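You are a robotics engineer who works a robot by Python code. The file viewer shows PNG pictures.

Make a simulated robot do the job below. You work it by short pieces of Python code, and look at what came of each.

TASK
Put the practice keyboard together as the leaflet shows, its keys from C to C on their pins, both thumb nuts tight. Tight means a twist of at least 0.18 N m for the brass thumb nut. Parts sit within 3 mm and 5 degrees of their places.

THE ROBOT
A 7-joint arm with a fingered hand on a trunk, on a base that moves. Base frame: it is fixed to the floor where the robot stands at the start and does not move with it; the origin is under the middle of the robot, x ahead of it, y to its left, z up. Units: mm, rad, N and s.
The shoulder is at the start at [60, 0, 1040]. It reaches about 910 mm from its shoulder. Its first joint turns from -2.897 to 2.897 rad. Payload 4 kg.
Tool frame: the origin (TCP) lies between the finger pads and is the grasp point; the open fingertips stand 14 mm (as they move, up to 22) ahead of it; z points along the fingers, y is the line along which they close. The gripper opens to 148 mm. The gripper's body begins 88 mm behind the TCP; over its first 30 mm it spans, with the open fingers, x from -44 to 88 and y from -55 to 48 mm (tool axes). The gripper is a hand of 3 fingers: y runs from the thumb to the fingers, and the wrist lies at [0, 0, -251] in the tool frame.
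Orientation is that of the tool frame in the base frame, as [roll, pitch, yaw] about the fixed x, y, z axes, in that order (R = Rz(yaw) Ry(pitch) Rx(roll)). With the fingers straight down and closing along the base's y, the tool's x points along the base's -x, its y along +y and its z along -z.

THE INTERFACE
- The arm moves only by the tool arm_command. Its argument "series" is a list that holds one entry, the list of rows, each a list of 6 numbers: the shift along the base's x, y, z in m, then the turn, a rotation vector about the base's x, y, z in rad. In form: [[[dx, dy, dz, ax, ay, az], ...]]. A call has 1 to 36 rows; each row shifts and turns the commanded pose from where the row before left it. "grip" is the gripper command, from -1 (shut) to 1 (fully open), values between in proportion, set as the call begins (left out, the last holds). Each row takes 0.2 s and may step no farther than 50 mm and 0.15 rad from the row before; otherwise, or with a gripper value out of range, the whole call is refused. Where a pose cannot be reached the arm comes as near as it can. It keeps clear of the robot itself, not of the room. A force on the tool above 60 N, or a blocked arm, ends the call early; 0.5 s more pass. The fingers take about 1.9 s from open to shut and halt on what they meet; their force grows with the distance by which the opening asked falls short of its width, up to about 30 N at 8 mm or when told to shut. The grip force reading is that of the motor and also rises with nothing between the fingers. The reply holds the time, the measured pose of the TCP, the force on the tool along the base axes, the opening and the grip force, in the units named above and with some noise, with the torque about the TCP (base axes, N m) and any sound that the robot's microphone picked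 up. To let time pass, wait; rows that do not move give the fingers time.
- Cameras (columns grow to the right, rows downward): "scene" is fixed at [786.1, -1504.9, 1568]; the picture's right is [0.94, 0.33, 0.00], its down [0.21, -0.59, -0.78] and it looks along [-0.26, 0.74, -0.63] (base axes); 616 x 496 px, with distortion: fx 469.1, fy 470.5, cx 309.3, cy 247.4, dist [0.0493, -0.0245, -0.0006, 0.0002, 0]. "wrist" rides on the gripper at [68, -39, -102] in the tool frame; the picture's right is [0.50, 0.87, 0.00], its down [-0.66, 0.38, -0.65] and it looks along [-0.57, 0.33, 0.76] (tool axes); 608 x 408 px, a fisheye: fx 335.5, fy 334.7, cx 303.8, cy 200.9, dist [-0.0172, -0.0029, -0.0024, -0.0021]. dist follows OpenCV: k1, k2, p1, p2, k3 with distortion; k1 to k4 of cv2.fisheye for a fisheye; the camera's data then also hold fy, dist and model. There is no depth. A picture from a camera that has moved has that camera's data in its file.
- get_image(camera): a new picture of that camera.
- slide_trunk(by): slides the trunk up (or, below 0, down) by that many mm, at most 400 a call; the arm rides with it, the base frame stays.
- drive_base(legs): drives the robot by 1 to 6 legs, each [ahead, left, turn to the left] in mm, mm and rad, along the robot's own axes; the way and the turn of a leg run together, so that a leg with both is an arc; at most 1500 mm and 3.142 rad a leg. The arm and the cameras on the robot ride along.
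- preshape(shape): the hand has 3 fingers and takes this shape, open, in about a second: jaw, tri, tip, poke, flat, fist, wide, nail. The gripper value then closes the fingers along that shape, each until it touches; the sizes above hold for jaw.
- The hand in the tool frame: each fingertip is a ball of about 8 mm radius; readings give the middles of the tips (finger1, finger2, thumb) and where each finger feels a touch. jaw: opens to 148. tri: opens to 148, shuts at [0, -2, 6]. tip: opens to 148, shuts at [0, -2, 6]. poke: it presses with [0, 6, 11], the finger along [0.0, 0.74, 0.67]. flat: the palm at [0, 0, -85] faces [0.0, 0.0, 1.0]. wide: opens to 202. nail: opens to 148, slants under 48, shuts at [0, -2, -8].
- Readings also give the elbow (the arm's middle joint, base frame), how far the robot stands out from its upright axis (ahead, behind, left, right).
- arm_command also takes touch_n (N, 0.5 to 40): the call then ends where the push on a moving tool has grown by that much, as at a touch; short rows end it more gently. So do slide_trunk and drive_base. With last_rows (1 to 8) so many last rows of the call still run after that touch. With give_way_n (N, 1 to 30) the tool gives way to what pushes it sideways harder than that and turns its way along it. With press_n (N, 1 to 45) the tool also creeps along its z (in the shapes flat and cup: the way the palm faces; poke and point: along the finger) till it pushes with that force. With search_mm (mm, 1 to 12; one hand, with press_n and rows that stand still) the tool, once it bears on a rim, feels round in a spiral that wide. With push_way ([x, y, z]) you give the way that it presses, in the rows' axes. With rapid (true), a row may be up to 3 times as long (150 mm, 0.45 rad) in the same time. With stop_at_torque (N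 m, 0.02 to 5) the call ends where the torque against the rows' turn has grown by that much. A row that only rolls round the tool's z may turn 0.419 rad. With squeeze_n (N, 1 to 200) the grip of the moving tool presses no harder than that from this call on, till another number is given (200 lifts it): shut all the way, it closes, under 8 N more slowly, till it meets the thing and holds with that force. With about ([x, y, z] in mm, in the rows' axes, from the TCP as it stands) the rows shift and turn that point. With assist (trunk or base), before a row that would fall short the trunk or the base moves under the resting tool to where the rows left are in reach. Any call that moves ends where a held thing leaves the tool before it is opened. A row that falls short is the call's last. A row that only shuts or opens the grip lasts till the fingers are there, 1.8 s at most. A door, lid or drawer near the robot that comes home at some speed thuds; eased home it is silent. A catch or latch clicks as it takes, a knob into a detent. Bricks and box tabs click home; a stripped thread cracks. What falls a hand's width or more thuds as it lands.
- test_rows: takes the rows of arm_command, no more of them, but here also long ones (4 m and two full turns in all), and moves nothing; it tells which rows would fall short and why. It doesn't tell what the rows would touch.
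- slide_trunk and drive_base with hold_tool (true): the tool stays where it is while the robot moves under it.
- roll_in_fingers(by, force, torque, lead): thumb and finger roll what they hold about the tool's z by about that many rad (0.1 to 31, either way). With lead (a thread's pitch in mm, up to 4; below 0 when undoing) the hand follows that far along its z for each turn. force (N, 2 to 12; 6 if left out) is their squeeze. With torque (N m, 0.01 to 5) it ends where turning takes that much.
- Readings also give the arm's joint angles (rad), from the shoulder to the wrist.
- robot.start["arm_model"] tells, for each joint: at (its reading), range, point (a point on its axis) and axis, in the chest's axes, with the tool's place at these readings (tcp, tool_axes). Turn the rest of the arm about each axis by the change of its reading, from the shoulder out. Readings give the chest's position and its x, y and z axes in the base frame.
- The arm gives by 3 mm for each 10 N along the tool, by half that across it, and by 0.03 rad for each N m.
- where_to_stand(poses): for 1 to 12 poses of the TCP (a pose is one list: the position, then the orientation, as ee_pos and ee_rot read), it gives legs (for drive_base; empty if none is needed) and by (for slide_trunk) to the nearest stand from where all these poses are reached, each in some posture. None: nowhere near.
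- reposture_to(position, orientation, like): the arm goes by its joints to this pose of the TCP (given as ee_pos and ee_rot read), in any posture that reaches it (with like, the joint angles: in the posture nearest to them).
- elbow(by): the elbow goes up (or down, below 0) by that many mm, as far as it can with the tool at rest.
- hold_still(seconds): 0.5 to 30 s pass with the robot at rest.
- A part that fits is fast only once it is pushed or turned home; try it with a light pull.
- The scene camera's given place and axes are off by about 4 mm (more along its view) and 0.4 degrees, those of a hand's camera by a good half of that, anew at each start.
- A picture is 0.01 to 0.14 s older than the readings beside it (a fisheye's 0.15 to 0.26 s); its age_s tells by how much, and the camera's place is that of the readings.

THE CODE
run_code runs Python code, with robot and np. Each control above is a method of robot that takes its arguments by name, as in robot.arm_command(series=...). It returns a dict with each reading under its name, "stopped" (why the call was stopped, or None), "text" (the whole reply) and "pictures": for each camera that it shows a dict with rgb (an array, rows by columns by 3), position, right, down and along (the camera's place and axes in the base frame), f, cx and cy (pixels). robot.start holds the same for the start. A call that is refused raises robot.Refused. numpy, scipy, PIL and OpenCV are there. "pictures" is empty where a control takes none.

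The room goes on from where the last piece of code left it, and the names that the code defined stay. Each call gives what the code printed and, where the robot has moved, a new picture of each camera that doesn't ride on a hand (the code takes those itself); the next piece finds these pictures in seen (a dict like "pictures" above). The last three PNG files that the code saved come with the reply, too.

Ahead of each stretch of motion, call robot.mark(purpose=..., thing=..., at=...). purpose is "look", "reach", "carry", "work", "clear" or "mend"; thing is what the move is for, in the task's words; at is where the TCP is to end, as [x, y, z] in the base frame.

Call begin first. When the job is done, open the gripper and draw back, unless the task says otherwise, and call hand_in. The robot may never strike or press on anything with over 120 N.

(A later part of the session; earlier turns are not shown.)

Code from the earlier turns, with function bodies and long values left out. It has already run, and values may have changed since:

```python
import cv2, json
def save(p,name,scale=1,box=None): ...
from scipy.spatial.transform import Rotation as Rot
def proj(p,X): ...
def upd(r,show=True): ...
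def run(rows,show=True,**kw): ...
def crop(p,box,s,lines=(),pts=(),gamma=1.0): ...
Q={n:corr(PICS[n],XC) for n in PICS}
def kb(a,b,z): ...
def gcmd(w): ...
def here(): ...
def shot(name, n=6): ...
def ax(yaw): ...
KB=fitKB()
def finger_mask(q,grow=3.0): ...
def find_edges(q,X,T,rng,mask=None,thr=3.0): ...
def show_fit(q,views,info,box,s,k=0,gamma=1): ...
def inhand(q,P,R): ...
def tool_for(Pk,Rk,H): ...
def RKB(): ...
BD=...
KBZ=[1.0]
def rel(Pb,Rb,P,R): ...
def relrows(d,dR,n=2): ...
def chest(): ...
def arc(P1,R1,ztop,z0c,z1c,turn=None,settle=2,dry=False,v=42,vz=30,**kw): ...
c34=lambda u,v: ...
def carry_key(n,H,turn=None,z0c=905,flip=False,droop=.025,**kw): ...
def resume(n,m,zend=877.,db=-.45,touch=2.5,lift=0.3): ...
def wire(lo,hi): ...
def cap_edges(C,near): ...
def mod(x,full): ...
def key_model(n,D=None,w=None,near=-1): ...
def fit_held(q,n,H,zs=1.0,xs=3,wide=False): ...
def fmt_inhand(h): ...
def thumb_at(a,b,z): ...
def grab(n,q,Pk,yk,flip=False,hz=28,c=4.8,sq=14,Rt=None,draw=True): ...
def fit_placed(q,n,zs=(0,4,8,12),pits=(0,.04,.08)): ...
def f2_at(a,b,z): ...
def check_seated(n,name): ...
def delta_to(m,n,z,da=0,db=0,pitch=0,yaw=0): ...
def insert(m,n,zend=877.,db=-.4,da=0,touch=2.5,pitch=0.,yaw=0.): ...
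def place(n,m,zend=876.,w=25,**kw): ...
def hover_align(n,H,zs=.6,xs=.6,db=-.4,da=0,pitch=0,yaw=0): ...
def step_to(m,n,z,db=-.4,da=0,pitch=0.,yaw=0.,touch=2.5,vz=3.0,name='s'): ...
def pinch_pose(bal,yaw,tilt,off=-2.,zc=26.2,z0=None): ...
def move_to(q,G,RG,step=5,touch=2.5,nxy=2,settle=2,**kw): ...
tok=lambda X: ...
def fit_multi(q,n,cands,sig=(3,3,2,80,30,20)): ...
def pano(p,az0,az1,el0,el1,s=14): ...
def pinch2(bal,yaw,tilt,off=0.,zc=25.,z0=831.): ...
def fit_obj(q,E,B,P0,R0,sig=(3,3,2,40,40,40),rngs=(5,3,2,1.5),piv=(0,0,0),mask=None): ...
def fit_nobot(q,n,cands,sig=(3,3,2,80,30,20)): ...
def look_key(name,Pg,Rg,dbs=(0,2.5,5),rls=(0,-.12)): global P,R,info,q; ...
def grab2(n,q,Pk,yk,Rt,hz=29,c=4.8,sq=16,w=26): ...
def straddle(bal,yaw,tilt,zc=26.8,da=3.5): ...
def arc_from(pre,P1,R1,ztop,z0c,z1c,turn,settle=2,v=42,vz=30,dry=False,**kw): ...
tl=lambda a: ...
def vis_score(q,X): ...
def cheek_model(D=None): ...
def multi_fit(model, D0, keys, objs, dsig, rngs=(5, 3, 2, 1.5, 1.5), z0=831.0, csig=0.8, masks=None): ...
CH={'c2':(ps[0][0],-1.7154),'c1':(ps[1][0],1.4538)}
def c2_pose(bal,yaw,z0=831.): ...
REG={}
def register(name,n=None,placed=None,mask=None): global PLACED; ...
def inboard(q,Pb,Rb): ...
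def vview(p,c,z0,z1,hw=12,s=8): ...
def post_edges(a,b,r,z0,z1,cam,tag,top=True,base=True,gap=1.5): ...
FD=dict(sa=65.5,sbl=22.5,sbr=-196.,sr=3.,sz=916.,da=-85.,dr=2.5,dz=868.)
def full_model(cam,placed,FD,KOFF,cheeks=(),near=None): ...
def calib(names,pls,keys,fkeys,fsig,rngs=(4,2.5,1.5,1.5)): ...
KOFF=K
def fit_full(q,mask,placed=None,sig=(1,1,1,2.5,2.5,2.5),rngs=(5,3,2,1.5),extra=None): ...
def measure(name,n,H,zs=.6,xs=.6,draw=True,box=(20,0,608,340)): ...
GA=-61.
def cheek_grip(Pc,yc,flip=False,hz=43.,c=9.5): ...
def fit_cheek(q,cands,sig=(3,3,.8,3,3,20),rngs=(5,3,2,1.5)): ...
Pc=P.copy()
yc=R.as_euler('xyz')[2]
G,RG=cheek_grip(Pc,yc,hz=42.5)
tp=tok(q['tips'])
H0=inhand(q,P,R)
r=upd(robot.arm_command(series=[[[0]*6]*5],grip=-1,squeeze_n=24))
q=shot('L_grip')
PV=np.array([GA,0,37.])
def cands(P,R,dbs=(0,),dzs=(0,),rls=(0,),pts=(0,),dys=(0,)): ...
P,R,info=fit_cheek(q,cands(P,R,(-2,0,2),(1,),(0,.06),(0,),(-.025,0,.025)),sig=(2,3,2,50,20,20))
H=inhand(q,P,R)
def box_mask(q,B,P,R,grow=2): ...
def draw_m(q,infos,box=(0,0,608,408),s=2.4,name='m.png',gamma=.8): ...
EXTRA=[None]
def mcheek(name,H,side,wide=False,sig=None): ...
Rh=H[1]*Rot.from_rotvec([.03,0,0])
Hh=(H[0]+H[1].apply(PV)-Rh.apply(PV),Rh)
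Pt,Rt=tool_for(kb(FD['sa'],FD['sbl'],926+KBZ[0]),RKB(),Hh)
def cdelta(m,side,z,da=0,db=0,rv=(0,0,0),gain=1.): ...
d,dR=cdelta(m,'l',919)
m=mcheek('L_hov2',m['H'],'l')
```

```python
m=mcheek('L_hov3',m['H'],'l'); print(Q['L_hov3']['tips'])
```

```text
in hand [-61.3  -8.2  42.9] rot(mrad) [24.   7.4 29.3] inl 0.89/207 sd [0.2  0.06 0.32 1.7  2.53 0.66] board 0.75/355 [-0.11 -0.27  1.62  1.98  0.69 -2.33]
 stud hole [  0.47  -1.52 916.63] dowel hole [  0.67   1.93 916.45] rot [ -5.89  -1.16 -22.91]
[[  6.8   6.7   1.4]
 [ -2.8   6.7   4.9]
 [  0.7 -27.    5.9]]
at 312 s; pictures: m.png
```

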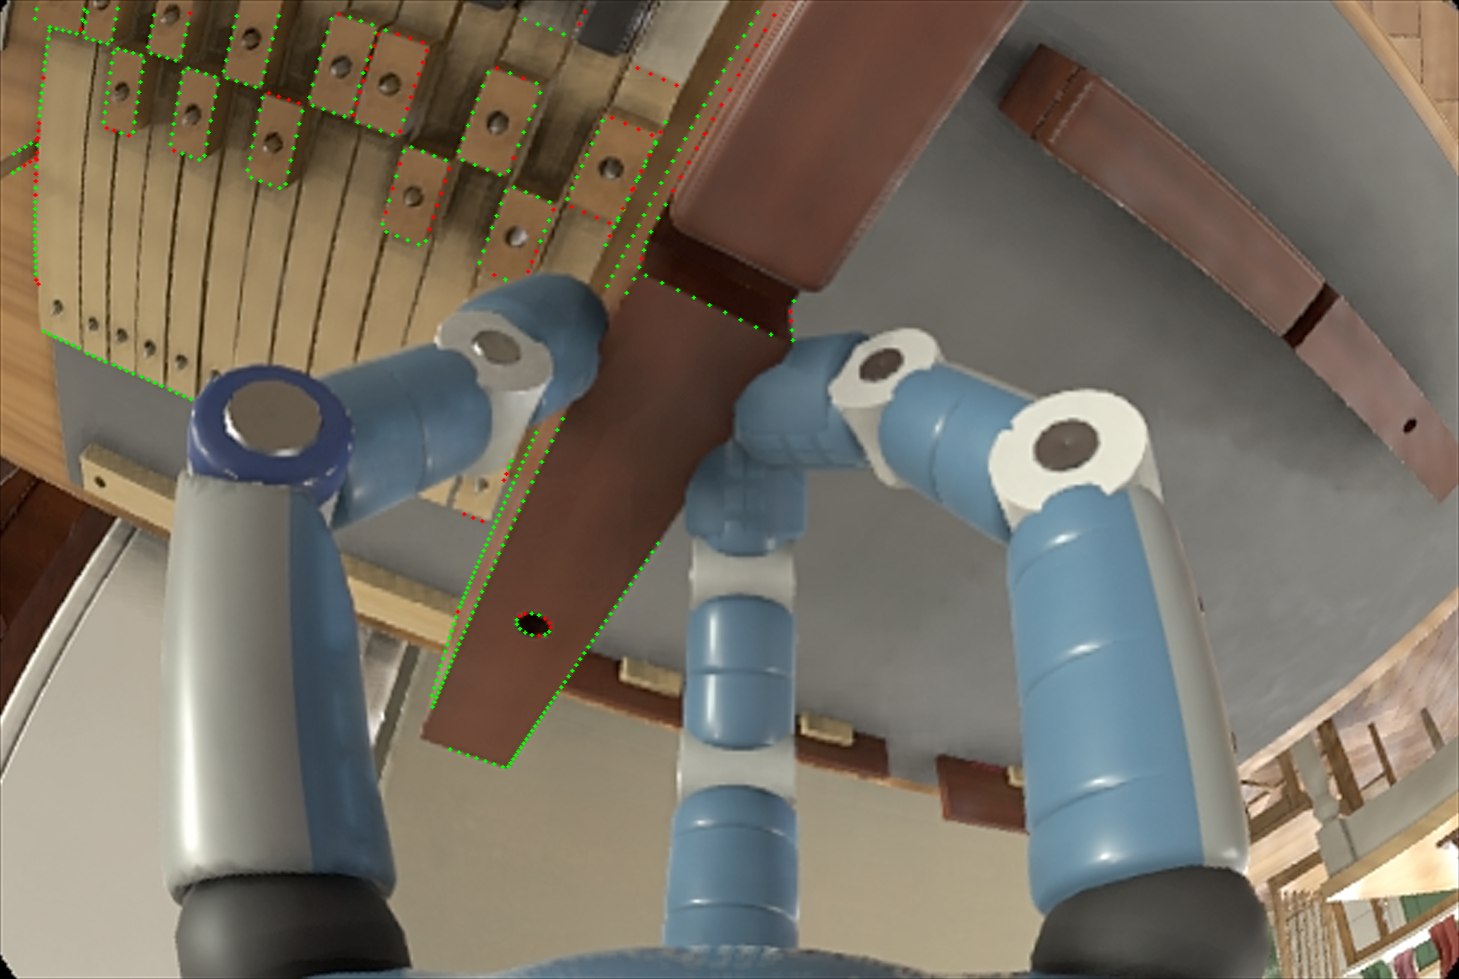

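```python
d,dR=cdelta(m,'l',917.6,da=.1); run(relrows(d,dR,2)+[[0]*6]*3,show=False)
m=mcheek('L_hov4',m['H'],'l'); print(Q['L_hov4']['tips'])
```

```text
in hand [-61.11 -10.63  43.82] rot(mrad) [19.  21.9 -4.8] inl 0.88/193 sd [0.19 0.06 0.3  1.86 2.42 0.72] board 0.71/332 [-0.4   0.2   0.53 -0.05 -0.91 -0.13]
 stud hole [  0.05  -2.69 918.34] dowel hole [  0.32   2.37 920.32] rot [ -5.92  13.25 -33.54]
[[  6.8   6.7   1.4]
 [ -2.4   6.    4.5]
 [  0.7 -27.    5.9]]
at 313 s; pictures: scene, m.png
```

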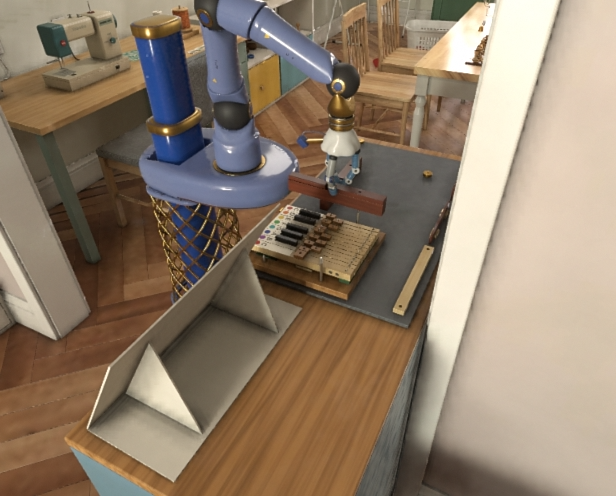

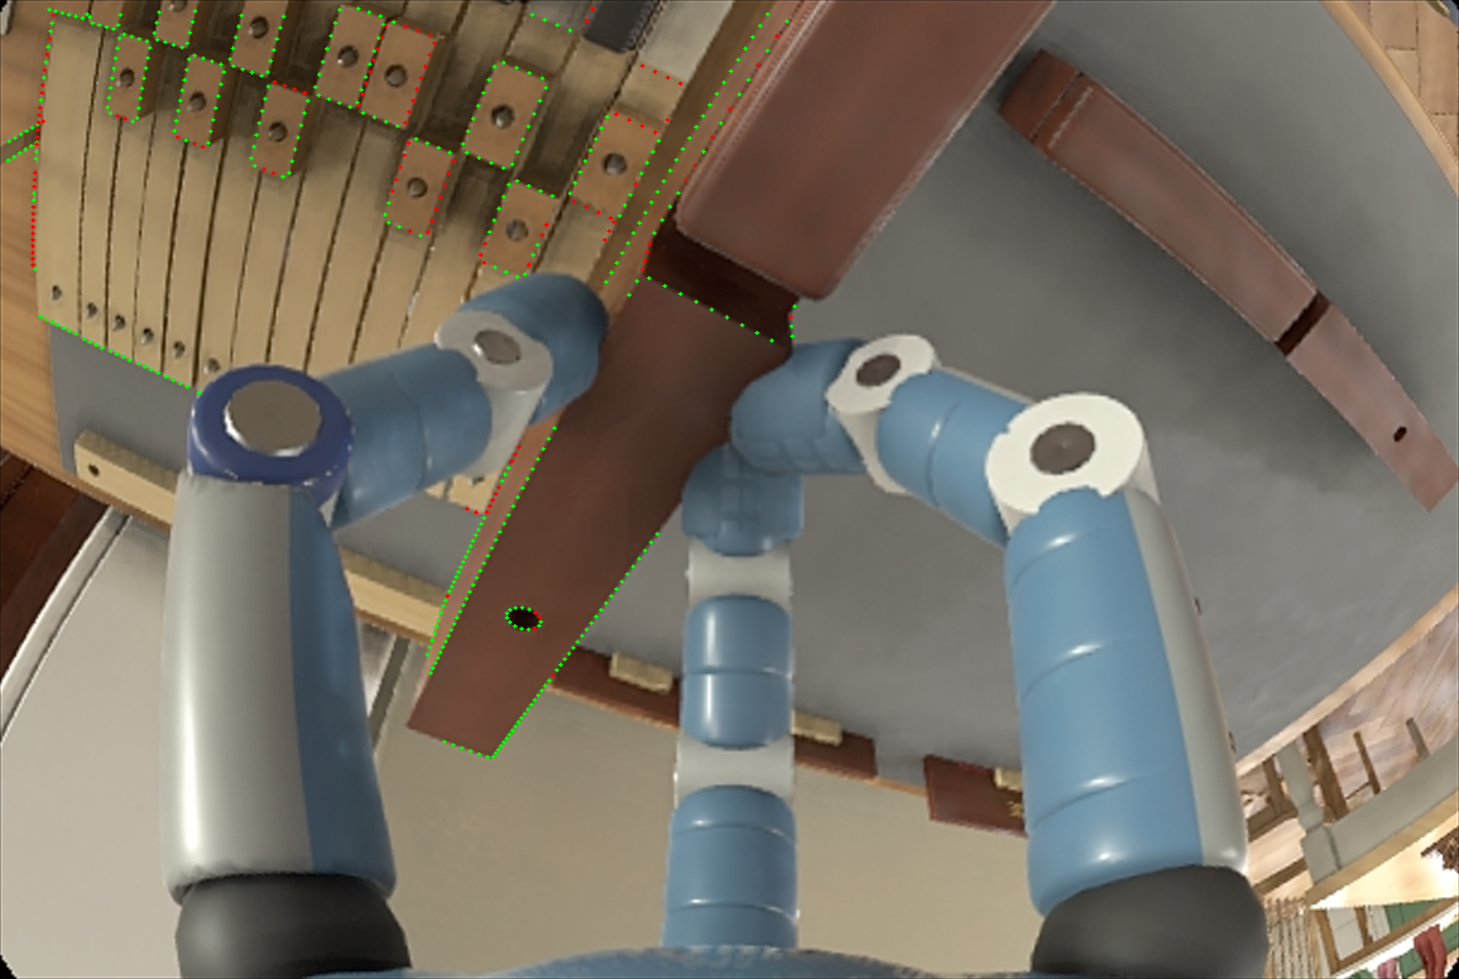

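```python
r=upd(robot.hold_still(seconds=1.2)); print(r['fingertips'],r.get('touch'),r.get('mean force'))
m=mcheek('L_hov5',m['H'],'l',wide=True)
```

```text
{'t': 314.1, 'stopped': None, 'ee_pos': [509.1, -533.0, 963.7], 'ee_rot': [-3.116, 0.01, 2.992], 'wrist_force': [-1.0, 0.4, -2.1], 'moment': [0.03, 0.03, 0.04], 'width': 24.9, 'gripper_force': 24.0}
[[6.8, 6.7, 1.4], [-1.8, 6.4, 5.4], [0.7, -27.0, 5.9]] [None, [0.7, 4.3, 5.0], [0.6, -24.4, 5.0]] [-0.02, -0.15, -1.91]
in hand [-61.26  -7.79  43.23] rot(mrad) [21.6  8.3 30.8] inl 0.91/209 sd [0.22 0.06 0.36 1.67 2.66 0.64] board 0.71/333 [-0.39  0.17  0.56  0.05 -0.98 -0.08]
 stud hole [  0.26   0.15 918.82] dowel hole [  0.43  -0.17 918.84] rot [-3.77  0.12  2.12]
at 314 s; pictures: scene, m.png
```

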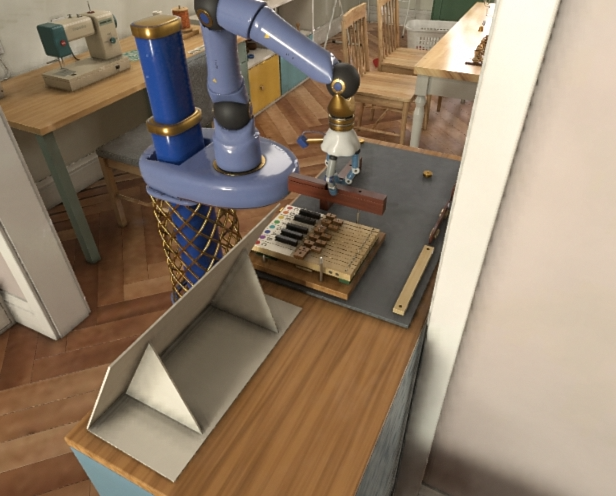

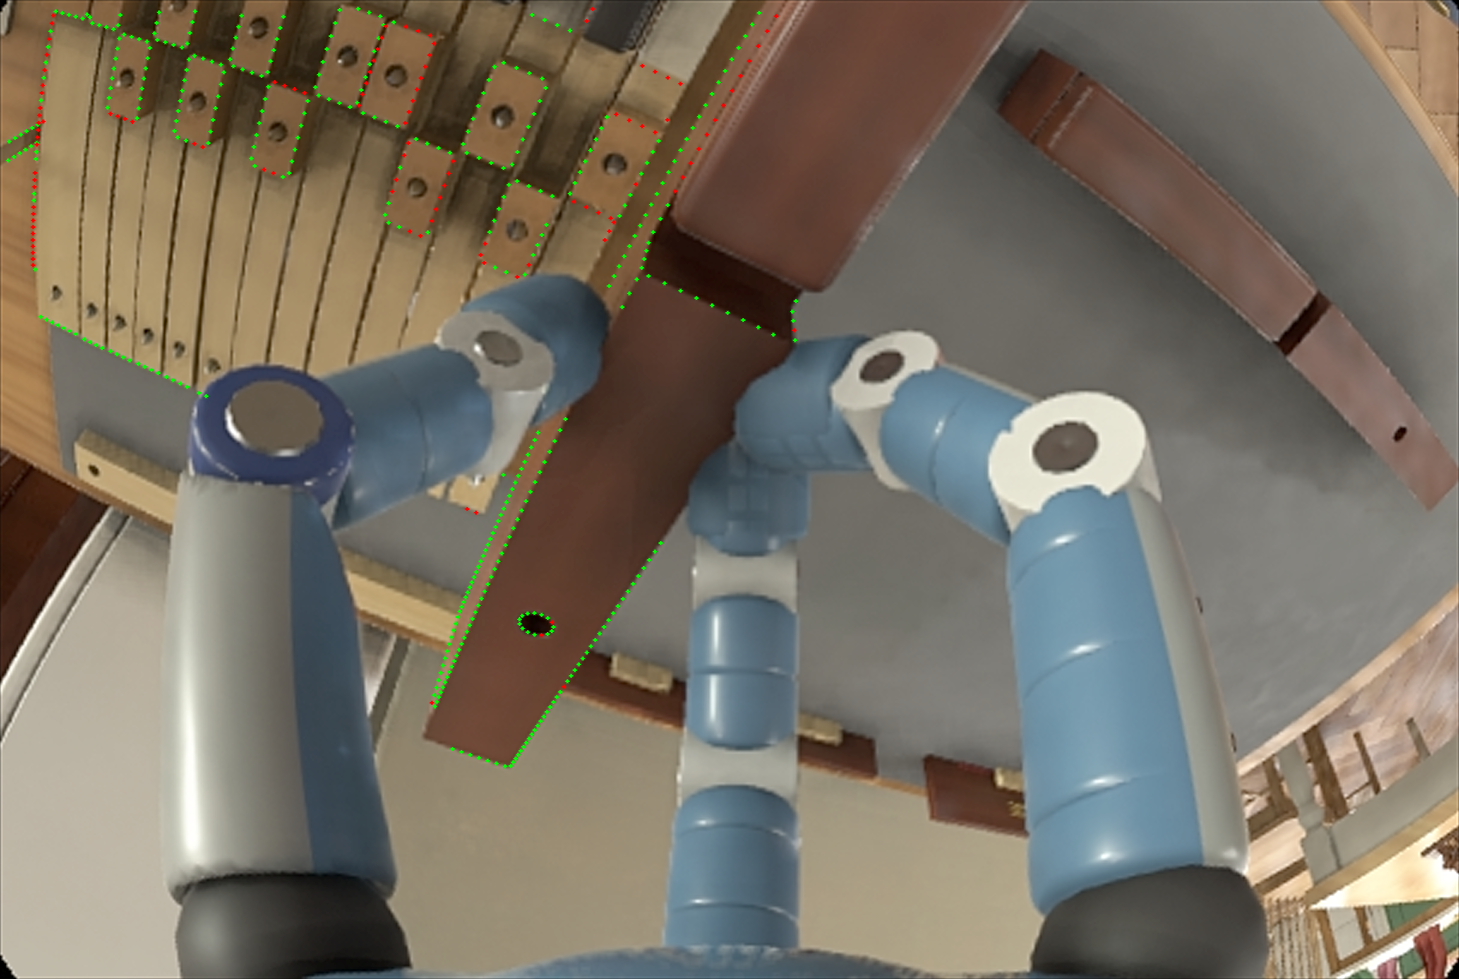

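```python
r=run([[0,0,-.002,0,0,0]]*3+[[0]*6]*2,touch_n=2); print(r.get('mean force'),r.get('touch'))
m=mcheek('L_s1',m['H'],'l',wide=True)
```

```text
{'t': 315.3, 'stopped': None, 'ee_pos': [509.6, -534.2, 955.5], 'ee_rot': [-3.116, 0.01, 2.992], 'wrist_force': [0.4, 0.7, -1.7], 'moment': [0.02, -0.03, -0.01], 'width': 24.9, 'gripper_force': 24.1}
[0.17, -0.18, -2.04] [None, [0.0, 4.4, 5.9], [-0.1, -24.3, 6.2]]
in hand [-61.23  -7.96  43.35] rot(mrad) [21.9  9.9 28.4] inl 0.90/208 sd [0.22 0.06 0.36 1.7  2.74 0.64] board 0.78/338 [-0.17 -1.68  0.41  0.79 -1.05  0.42]
 stud hole [ -0.41   0.45 912.32] dowel hole [ -0.25   0.62 912.46] rot [-5.04  0.92 -1.12]
at 315 s; pictures: scene, m.png
```

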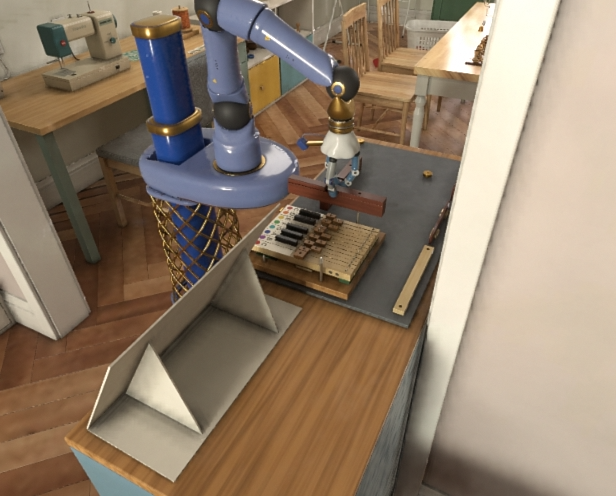

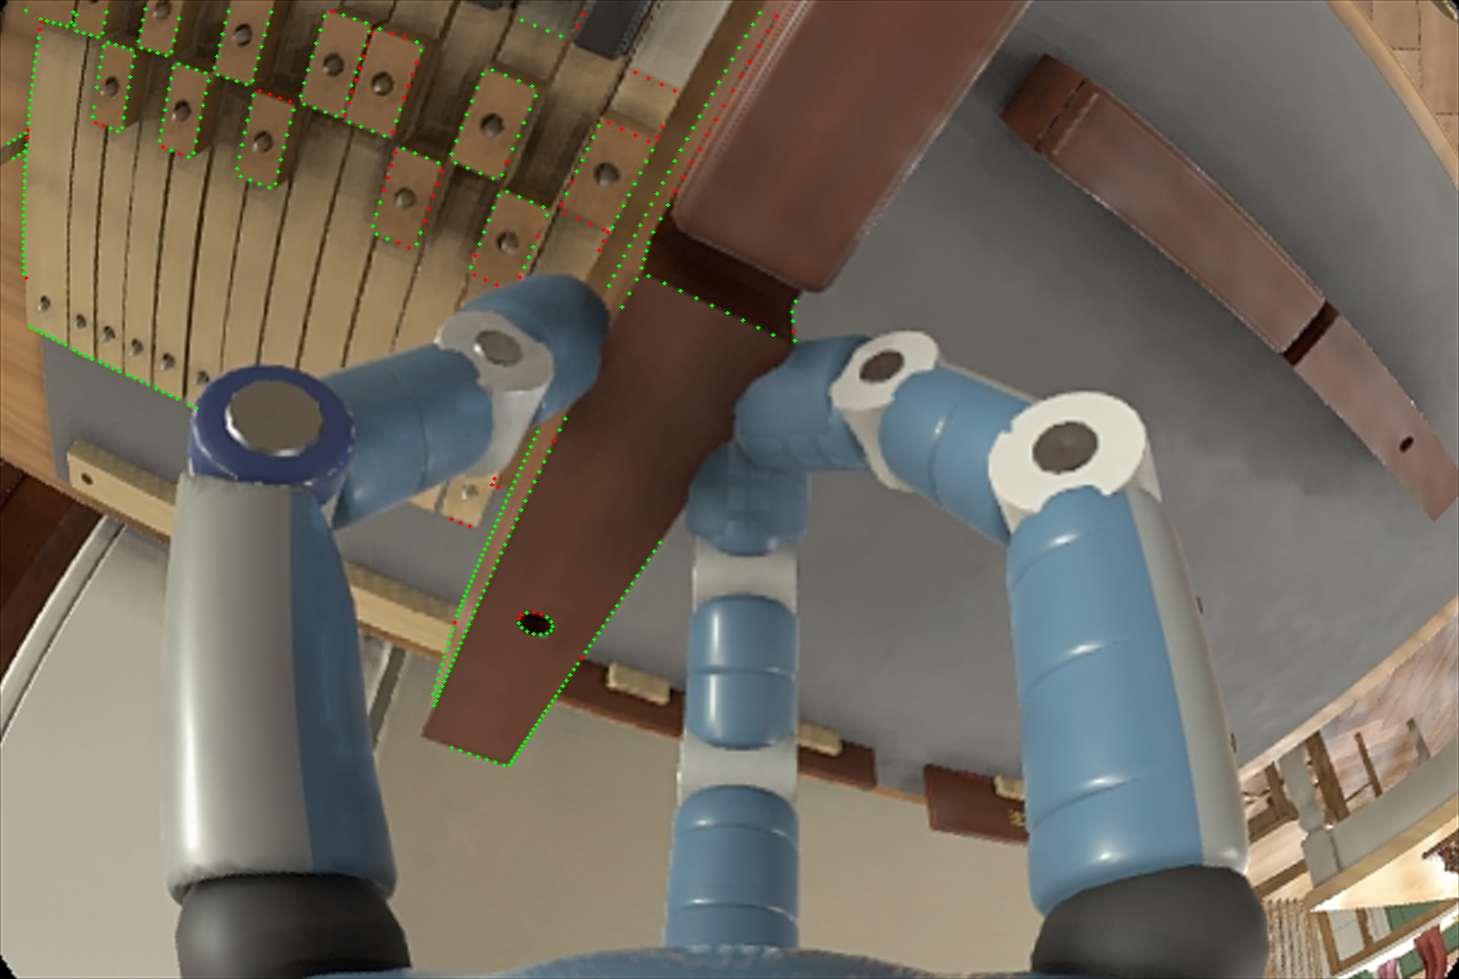

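```python
ea,eb=ax(KB[2]); r=run(relrows(.3*ea-.4*eb+[0,0,-40.3],Rot.identity(),8)+[[0]*6]*2,touch_n=3); print(r.get('mean force'),r.get('touch'))
m=mcheek('L_s2',m['H'],'l',wide=True)
save(np.hstack([vview(REG[n],c,842,875,hw=8,s=14) for n,c in (('E_nudge0',(FD['da'],FD['sbr'])),('k2',(FD['da'],FD['sbl'])),('k1',(FD['da'],FD['sbl'])))]+[vview(inboard(Q[n],np.r_[KB[:2],860+KBZ[0]],RKB()),c,842,875,hw=8,s=14) for n,c in (('G_pre',(FD['da'],FD['sbl'])),('G_low',(FD['da'],FD['sbl'])),('L_pre',(FD['da'],FD['sbl'])),('leaf',(FD['da'],FD['sbr'])))]),'a.png')
```

```text
{'t': 317.5, 'stopped': None, 'ee_pos': [509.4, -533.6, 917.0], 'ee_rot': [-3.116, 0.01, 2.992], 'wrist_force': [-0.6, -1.6, -2.4], 'moment': [0.01, 0.01, -0.04], 'width': 24.9, 'gripper_force': 24.5}
[0.09, 0.15, -1.8] [None, [0.0, 3.7, 5.4], [0.3, -24.2, 6.5]]
in hand [-61.19  -8.1   43.4 ] rot(mrad) [24.7 11.3 25.6] inl 0.86/206 sd [0.23 0.06 0.36 1.81 2.73 0.68] board 0.79/253 [-0.01  0.02 -0.86 -0.5  -2.88 -0.84]
 stud hole [ -0.92  -0.42 873.77] dowel hole [ -0.75   0.   874.55] rot [-0.33  5.18 -2.79]
at 318 s; pictures: scene, m.png, a.png
```

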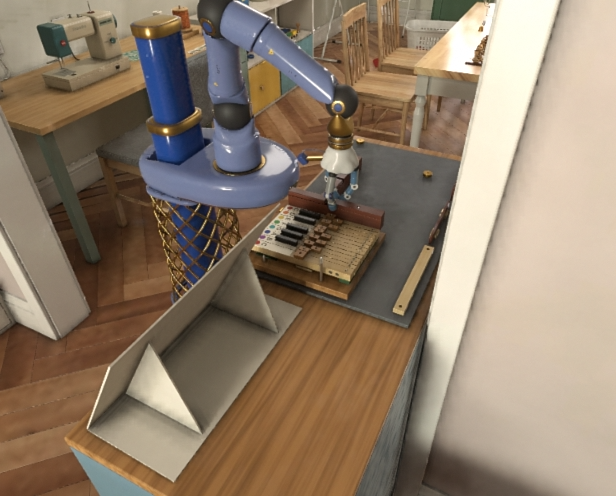

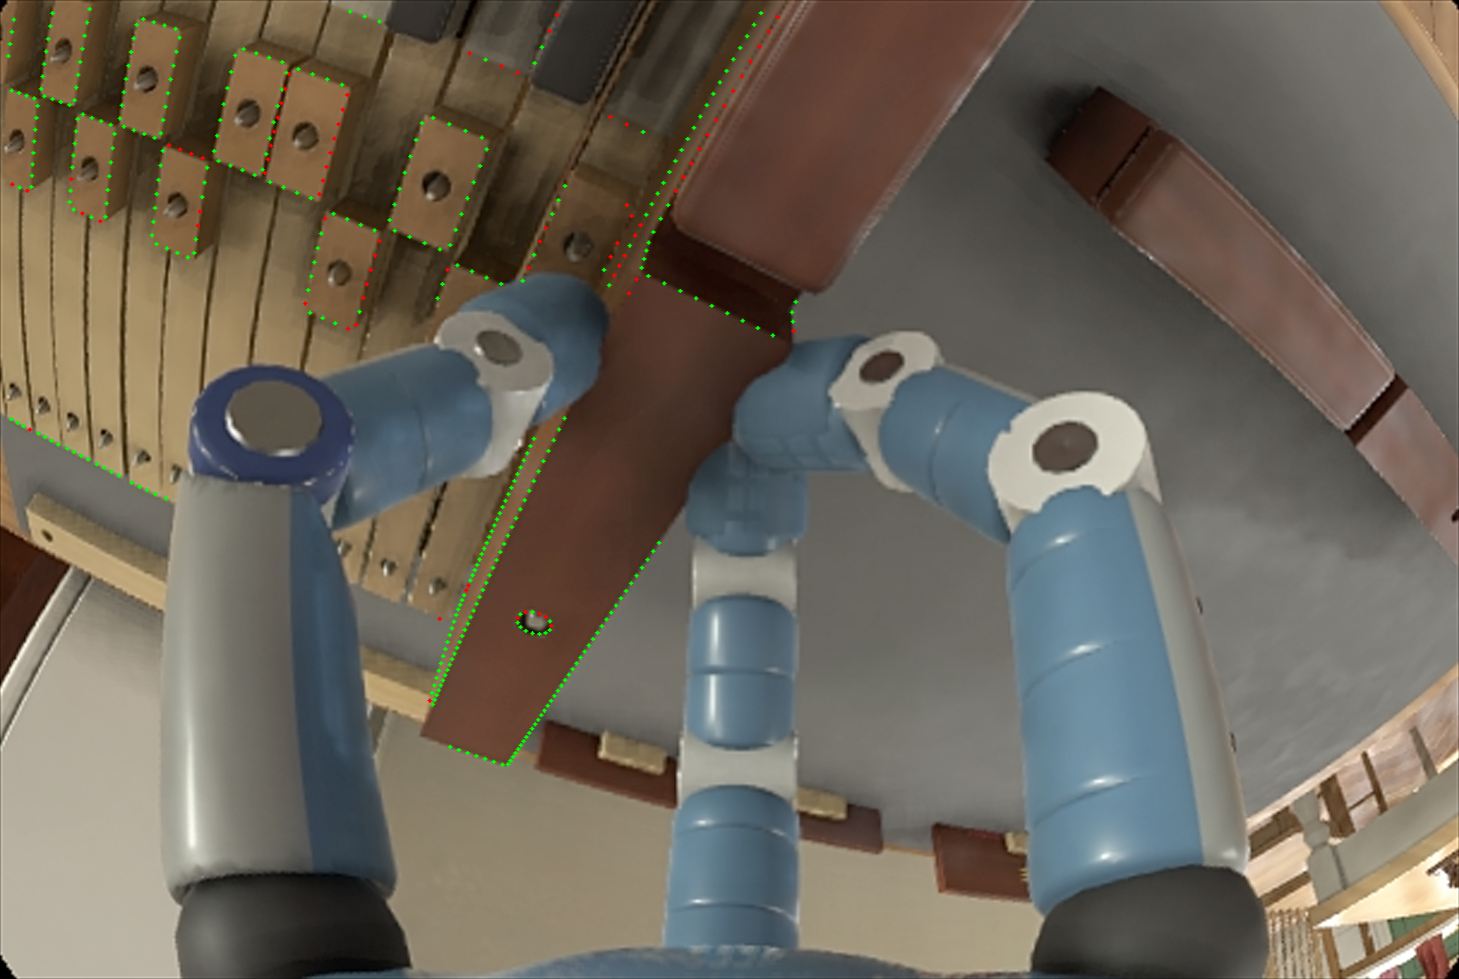

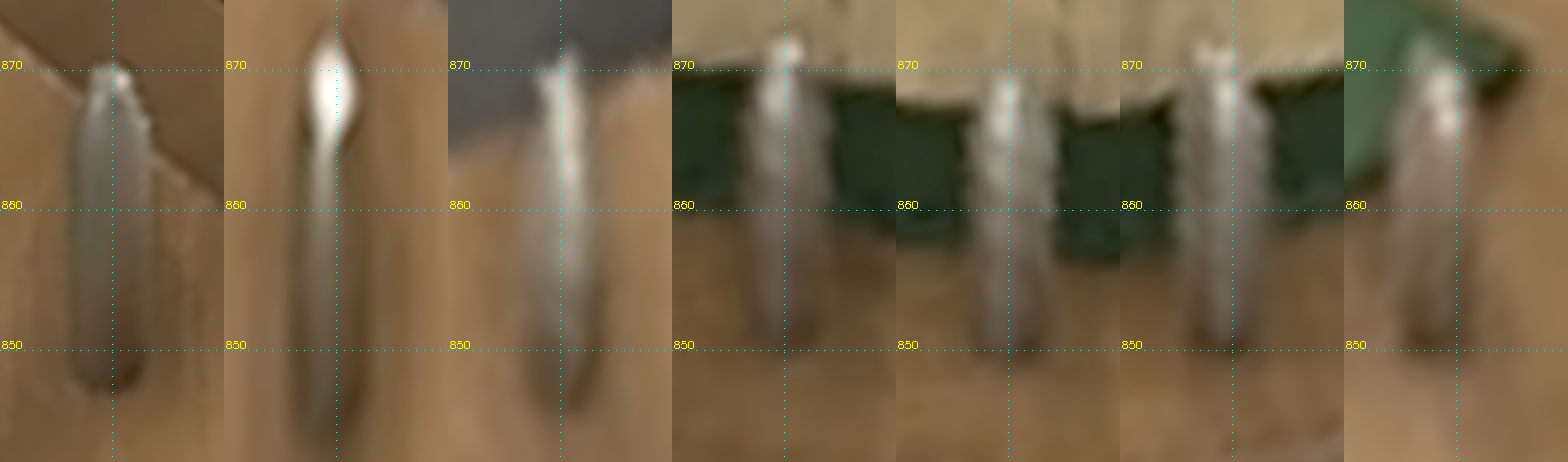

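```python
r=run(relrows(.5*ea+[0,0,-12],Rot.identity(),4)+[[0]*6]*2,touch_n=3); print(r.get('mean force'),r.get('touch'))
m=mcheek('L_s3',m['H'],'l',wide=True)
```

```text
{'t': 318.9, 'stopped': None, 'ee_pos': [509.3, -534.0, 905.6], 'ee_rot': [-3.116, 0.01, 2.992], 'wrist_force': [-0.2, -0.4, -1.4], 'moment': [0.02, -0.05, -0.01], 'width': 25.0, 'gripper_force': 24.3}
[0.1, 0.37, -1.5] [None, [-1.1, 4.5, 5.6], [0.7, -23.9, 5.7]]
in hand [-61.32  -8.36  43.34] rot(mrad) [20.8  9.4 24.9] inl 0.80/203 sd [0.22 0.07 0.35 2.1  2.77 0.79] board 0.79/220 [ 0.15 -0.18  0.2  -1.13 -2.96  0.15]
 stud hole [ -0.15  -0.89 861.73] dowel hole [  0.02  -0.22 862.15] rot [-4.5   2.83 -4.43]
at 319 s; pictures: scene, m.png
```

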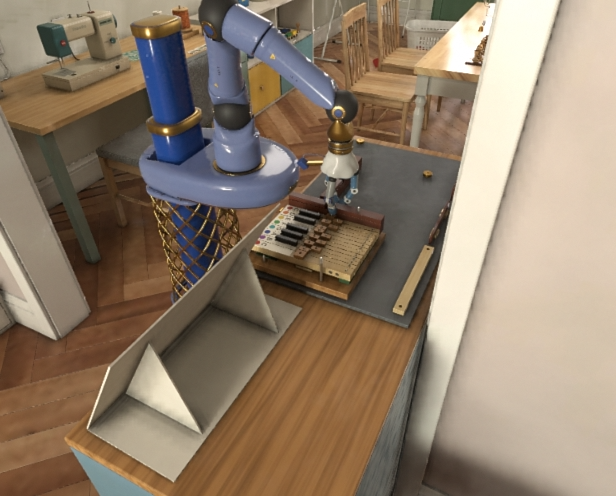

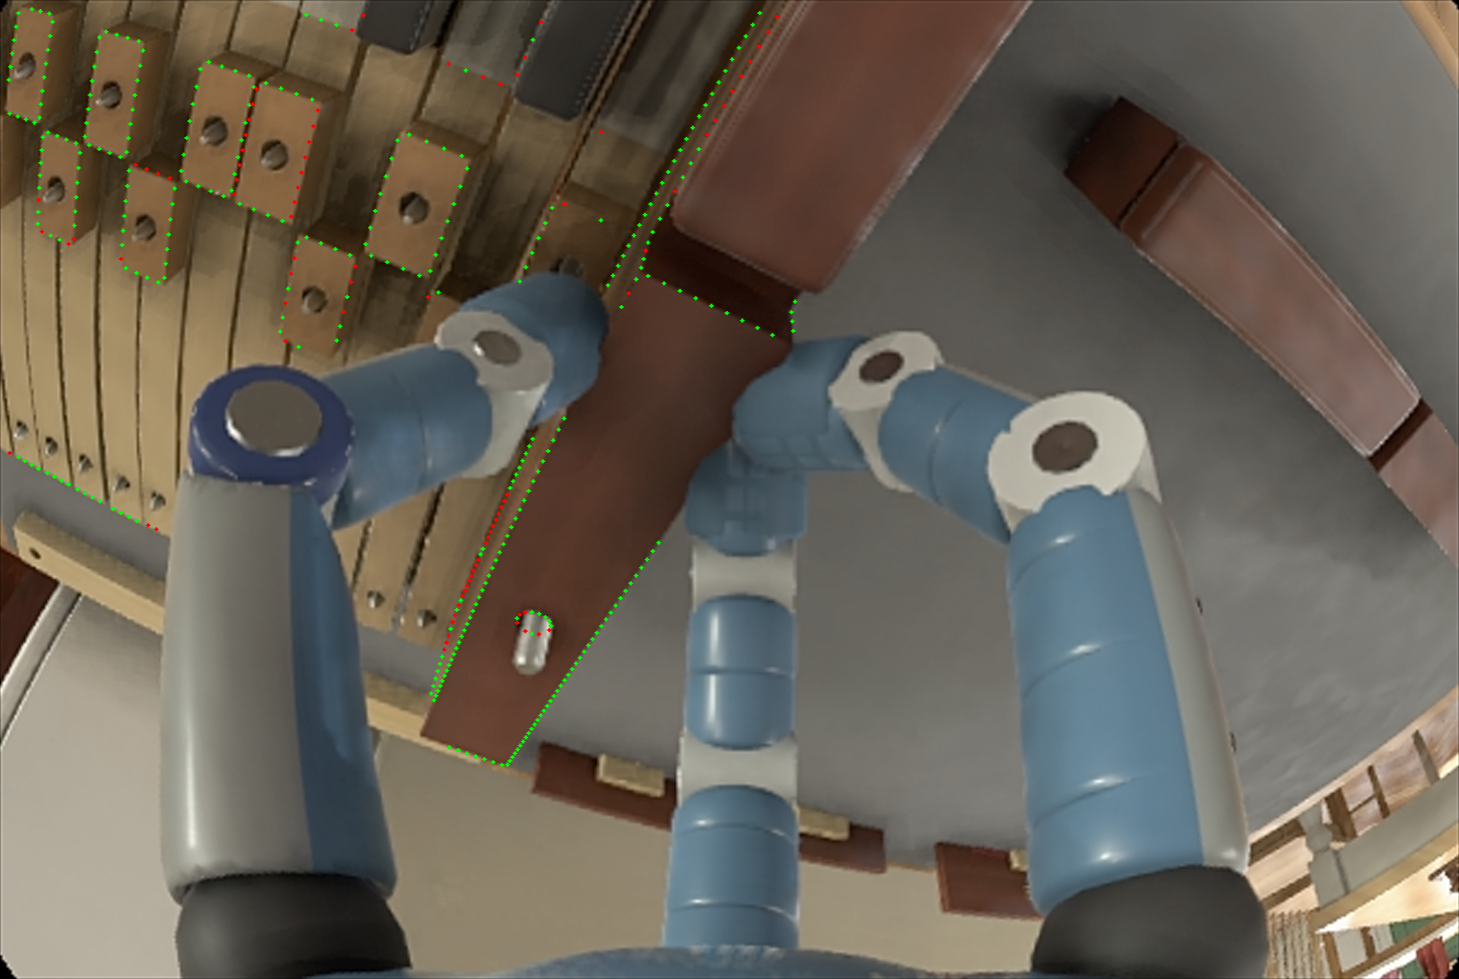

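```python
def cheek_seat(name,side):
    q=shot(name); P0=kb(FD['sa'],FD['sb'+side],BD['zb']+KBZ[0]); E,B=cheek_model(); E=[e for e in E if e[3] not in('h1','bot','vb','vf','endb','endf')]
    P,R,ik=max((fit_obj(q,E,B,P1,R1,(1.5,1.5,3,15,20,6),piv=PV) for P1,R1 in cands(P0,RKB(),(0,),(0,4,8,12))),key=lambda t:t[2]['score'])
    Pb,Rb,ib=fit_full(q,finger_mask(q)|box_mask(q,B,P,R),extra=EXTRA[0]); p,r=rel(Pb,Rb,P,R); b=FD['sb'+side]
    print('seat: stud end',p-[FD['sa'],b,BD['zb']],'dowel end',p+r.apply([-150.6,0,0])-[FD['da'],b,BD['zb']],'rot',r.as_rotvec()*1000,'inl %.2f %.2f'%(ik['inl'],ib['inl'])); draw_m(q,(ik,ib)); return p,r
robot.mark(purpose='clear',thing='the left cheek',at=(here()[0]+[0,0,40]).tolist())
r=upd(robot.arm_command(series=[[[0]*6]*2],grip=gcmd(48))); print(r['fingertips'],r.get('touch'),[ (k,r[k]) for k in r if 'sound' in k or 'hear' in k])
CS={'l':cheek_seat('L_rel','l')}
```

```text
{'t': 320.5, 'stopped': None, 'ee_pos': [509.3, -534.0, 905.4], 'ee_rot': [-3.113, 0.01, 2.992], 'wrist_force': [-0.4, -0.2, -1.2], 'moment': [-0.01, 0.01, -0.01], 'width': 48.3, 'gripper_force': 0.1}
[[27.5, 16.0, 5.8], [-27.1, 15.5, 5.9], [0.1, -32.5, 5.9]] None []
seat: stud end [0.47 0.09 0.03] dowel end [ 0.64  0.62 -0.4 ] rot [ 2.87 -2.84 -3.48] inl 0.89 0.81
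at 321 s; pictures: scene, m.png
```

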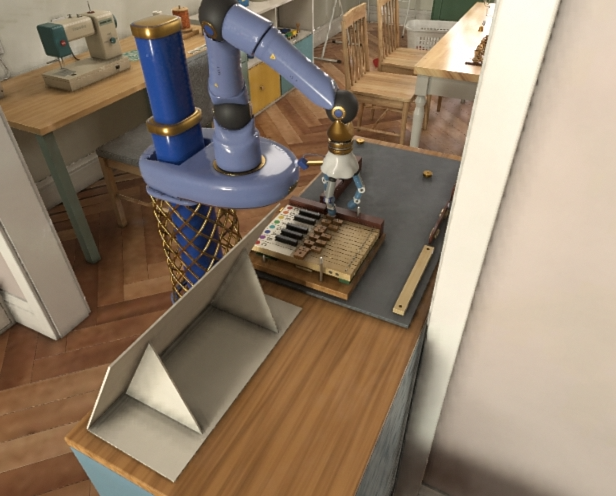

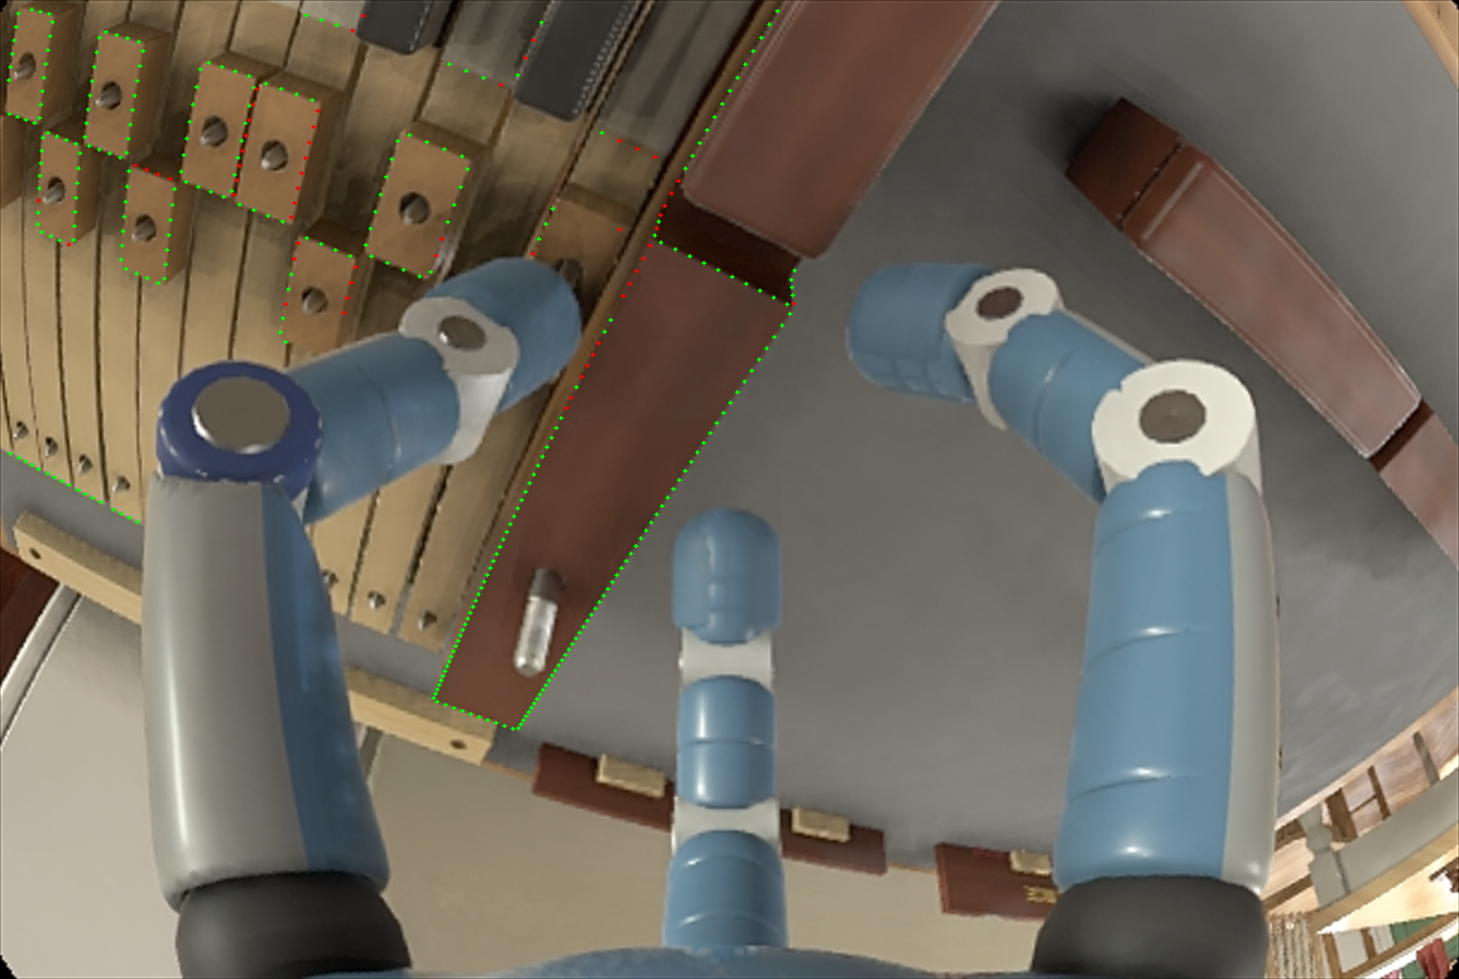

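```python
Pc,yc=CH['c1']; G,RG=cheek_grip(Pc,yc,flip=True); print(G)
robot.mark(purpose='reach',thing='the right cheek',at=G.tolist())
arc(G+[0,0,26],RG,942,935,918,-1.55)
q=shot('R_pre'); P,R,info=fit_cheek(q,[(Pc+db*ax(yc)[1],Rot.from_euler('z',yc)) for db in (-2,0,2)]); print(P-Pc,R.as_euler('xyz'),info['inl'],info['score'],info['tags'],info['sd']); print('tips',tok(q['tips']))
save(show_fit(q,info['views'],info,(0,0,608,408),2.4,gamma=.7),'m.png')
```

```text
[ 470.16 -337.07  874.  ]
{'t': 324.5, 'stopped': None, 'ee_pos': [469.1, -336.2, 897.1], 'ee_rot': [-3.139, -0.006, 1.452], 'wrist_force': [0.1, -0.6, -0.5], 'moment': [-0.05, -0.04, 0.0], 'width': 47.9, 'gripper_force': 0.1}
rows 19 err [-0.09  0.18 -2.35] [ 4.2  1.7 -0.5] j [0.635, 0.255, 0.906, 2.243, -0.284, 0.759, 0.469] tips [[27.5, 16.0, 5.8], [-28.3, 16.0, 5.8], [0.1, -32.5, 5.9]] None
[ 0.67 -0.35  0.11] [-0.   -0.    1.46] 0.7707317073170732 136.50655871247378 {'h1': (13, 15), 'vf': (9, 11), 'bot': (42, 55), 'seam': (25, 42), 'btnend': (8, 10), 'top': (59, 70), 'vs': (2, 2)} [0.11 0.07 0.24 1.93 2.77 1.  ]
tips [[-33.1 -24.5  60.8]
 [-88.9 -24.2  60.6]
 [-60.3  24.1  60.7]]
at 325 s; pictures: scene, m.png
```

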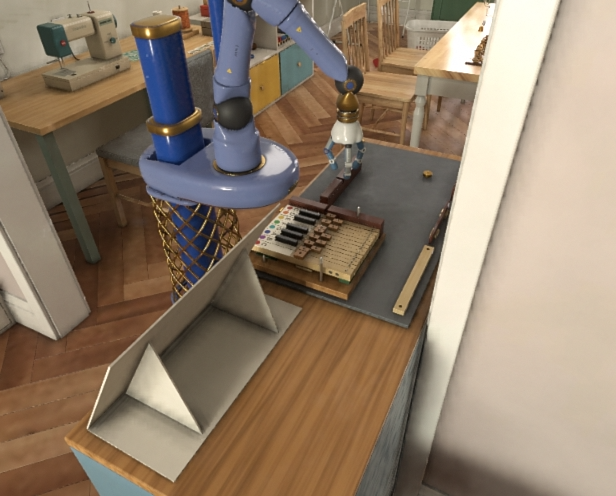

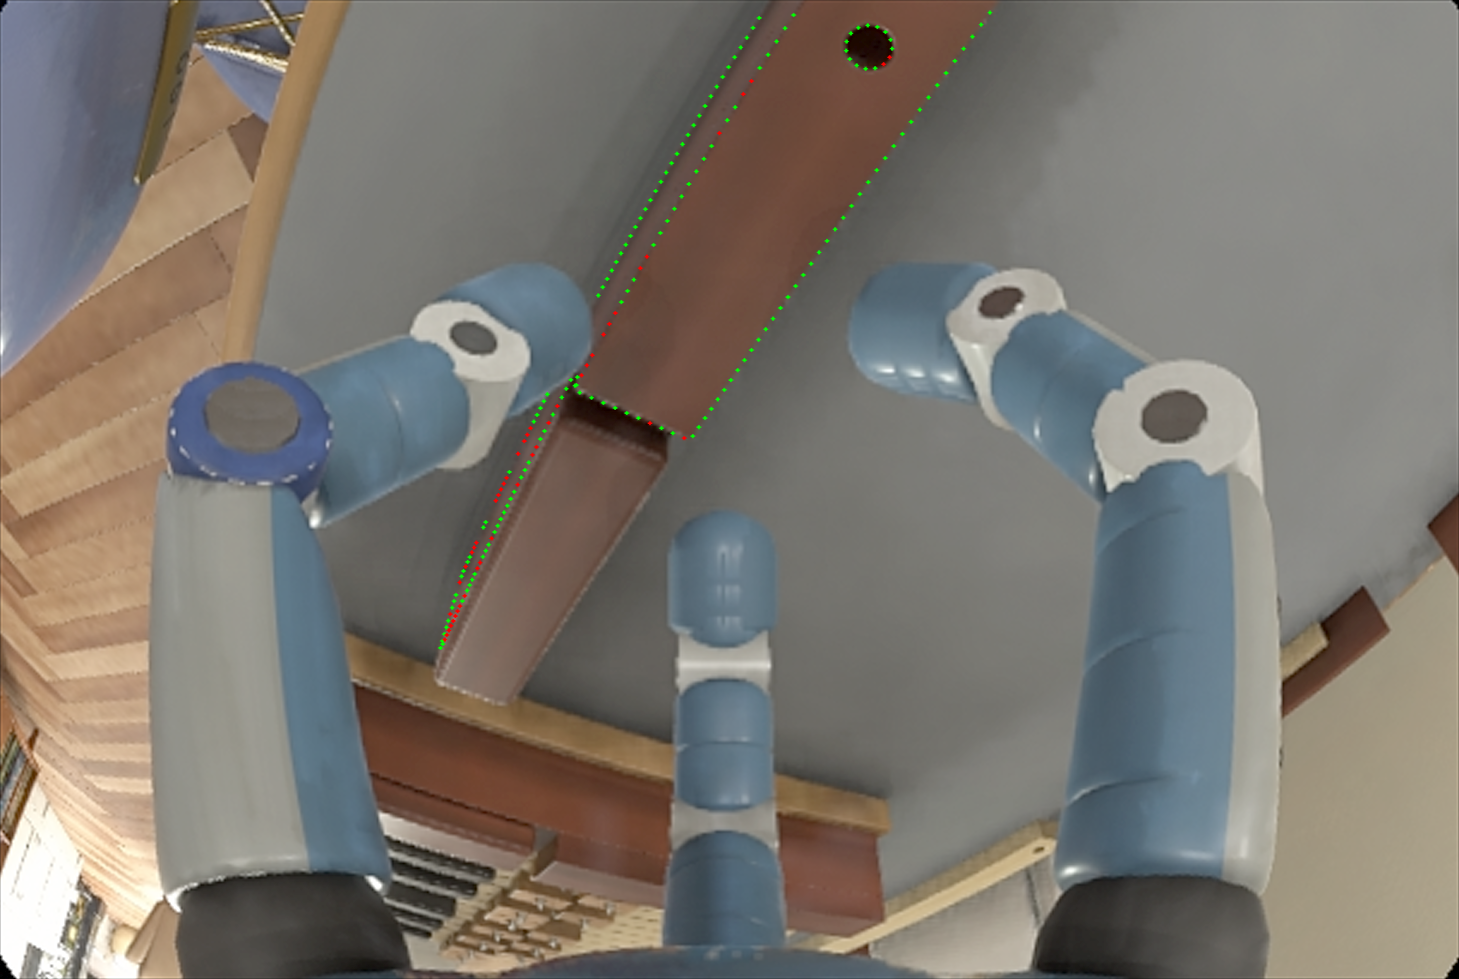

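```python
Pc=P.copy(); yc=R.as_euler('xyz')[2]; G,RG=cheek_grip(Pc,yc,flip=True,hz=42.8); r=move_to(q,G,RG,touch=2.5)
q=shot('R_low'); P,R,info=fit_cheek(q,[(Pc,Rot.from_euler('z',yc))]); tp=tok(q['tips']); print(P-Pc,info['inl'],'tips',tp); H0=inhand(q,P,R); print(fmt_inhand(H0))
assert not r['stopped'] and 34<tp[:,2].mean()<38.5
Plow,Rlow=P.copy(),R
r=upd(robot.arm_command(series=[[[0]*6]*5],grip=-1,squeeze_n=24)); print(r['fingertips'],r.get('touch'))
q=shot('R_grip')
# offsets of the rounded cap's outline, from the two pictures on the mat
for nm,P_,R_ in (('R_pre',Pc,Rot.from_euler('z',yc)),('R_low',Plow,Rlow)):
    for lab,X,T,dirn in (('side',np.c_[np.linspace(-188,-95,25),np.full(25,-12.),np.full(25,43.5)],[1,0,0],[0,1,0]),('front',np.c_[np.full(8,-194.),np.linspace(-8,8,8),np.full(8,43.5)],[0,1,0],[1,0,0])):
        Xw=P_+R_.apply(X); uv,nn,ok,g=find_edges(Q[nm],Xw,np.tile(R_.apply(T),(len(X),1)),4,finger_mask(Q[nm],.5)); du=proj(Q[nm],Xw+R_.apply(dirn))-proj(Q[nm],Xw)
        print(nm,lab,np.round((np.einsum('ij,ij->i',uv-proj(Q[nm],Xw),nn)/np.einsum('ij,ij->i',du,nn))[ok],1))
P,R,info=fit_cheek(q,cands(P,R,(-2,0,2),(1,),(0,-.06),(0,),(-.025,0,.025)),sig=(2,3,2,50,20,20))
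H=inhand(q,P,R); print(fmt_inhand(H),info['inl'],info['score'],'tips',tok(q['tips']))
save(show_fit(q,info['views'],info,(100,0,480,380),2.8,gamma=.7),'m.png')
```

```text
{'t': 326.1, 'stopped': None, 'ee_pos': [472.3, -336.7, 875.2], 'ee_rot': [3.14, 0.0, 1.452], 'wrist_force': [0.6, 0.2, -0.3], 'moment': [-0.01, -0.02, 0.0], 'width': 47.9, 'gripper_force': 0.1}
[0.36, -0.15, 0.23] [[27.5, 16.0, 5.8], [-28.3, 16.0, 5.8], [0.1, -32.5, 5.9]] None
[ 0.78  0.64 -0.16] 0.8009259259259259 tips [[-33.3 -25.7  38.3]
 [-89.1 -25.5  38.3]
 [-60.6  22.9  38. ]]
in hand [60.75 -9.93 43.98] rot(mrad) [ 5.  -0.3  2.7]
{'t': 328.4, 'stopped': None, 'ee_pos': [471.9, -337.8, 874.8], 'ee_rot': [3.139, 0.0, 1.452], 'wrist_force': [0.3, 0.2, 0.6], 'moment': [0.0, -0.02, 0.02], 'width': 25.4, 'gripper_force': 24.4}
[[7.2, 6.5, 3.7], [-2.6, 5.7, 3.8], [-0.2, -28.5, 5.6]] [None, None, [0.3, -23.4, 4.9]]
R_pre side [-0.1  0.2  0.1  0.1 -0.   0.1 -0.  -0.1 -0.1 -0.  -0.1 -0.1 -0.1 -0.1 -0.   0.  -0.  -0.3 -0.3 -0.3 -0.3 -0.2 -0.3 -0.3  0.8]
R_pre front [-0.6 -0.7 -0.7 -0.7 -0.5 -0.7 -0.5 -0.6]
R_low side [-0.4 -0.1 -0.2 -0.   0.2  0.1 -0.   0.   0.  -0.  -0.  -0.1 -0.  -0.1 -0.1 -0.  -0.1  0.1 -0.1 -0.1 -0.1 -0.   0.9  1.   0.8]
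R_low front [ 0.1 -0.3 -0.3  0.1 -0.3 -0. ]
in hand [ 61.9  -11.98  42.24] rot(mrad) [-65.7  -4.1  43.2] 0.7210526315789474 111.26496532351779 tips [[-55.3 -18.6  37.5]
 [-65.1 -17.4  37.5]
 [-61.2  16.7  38. ]]
at 328 s; pictures: scene, m.png
```

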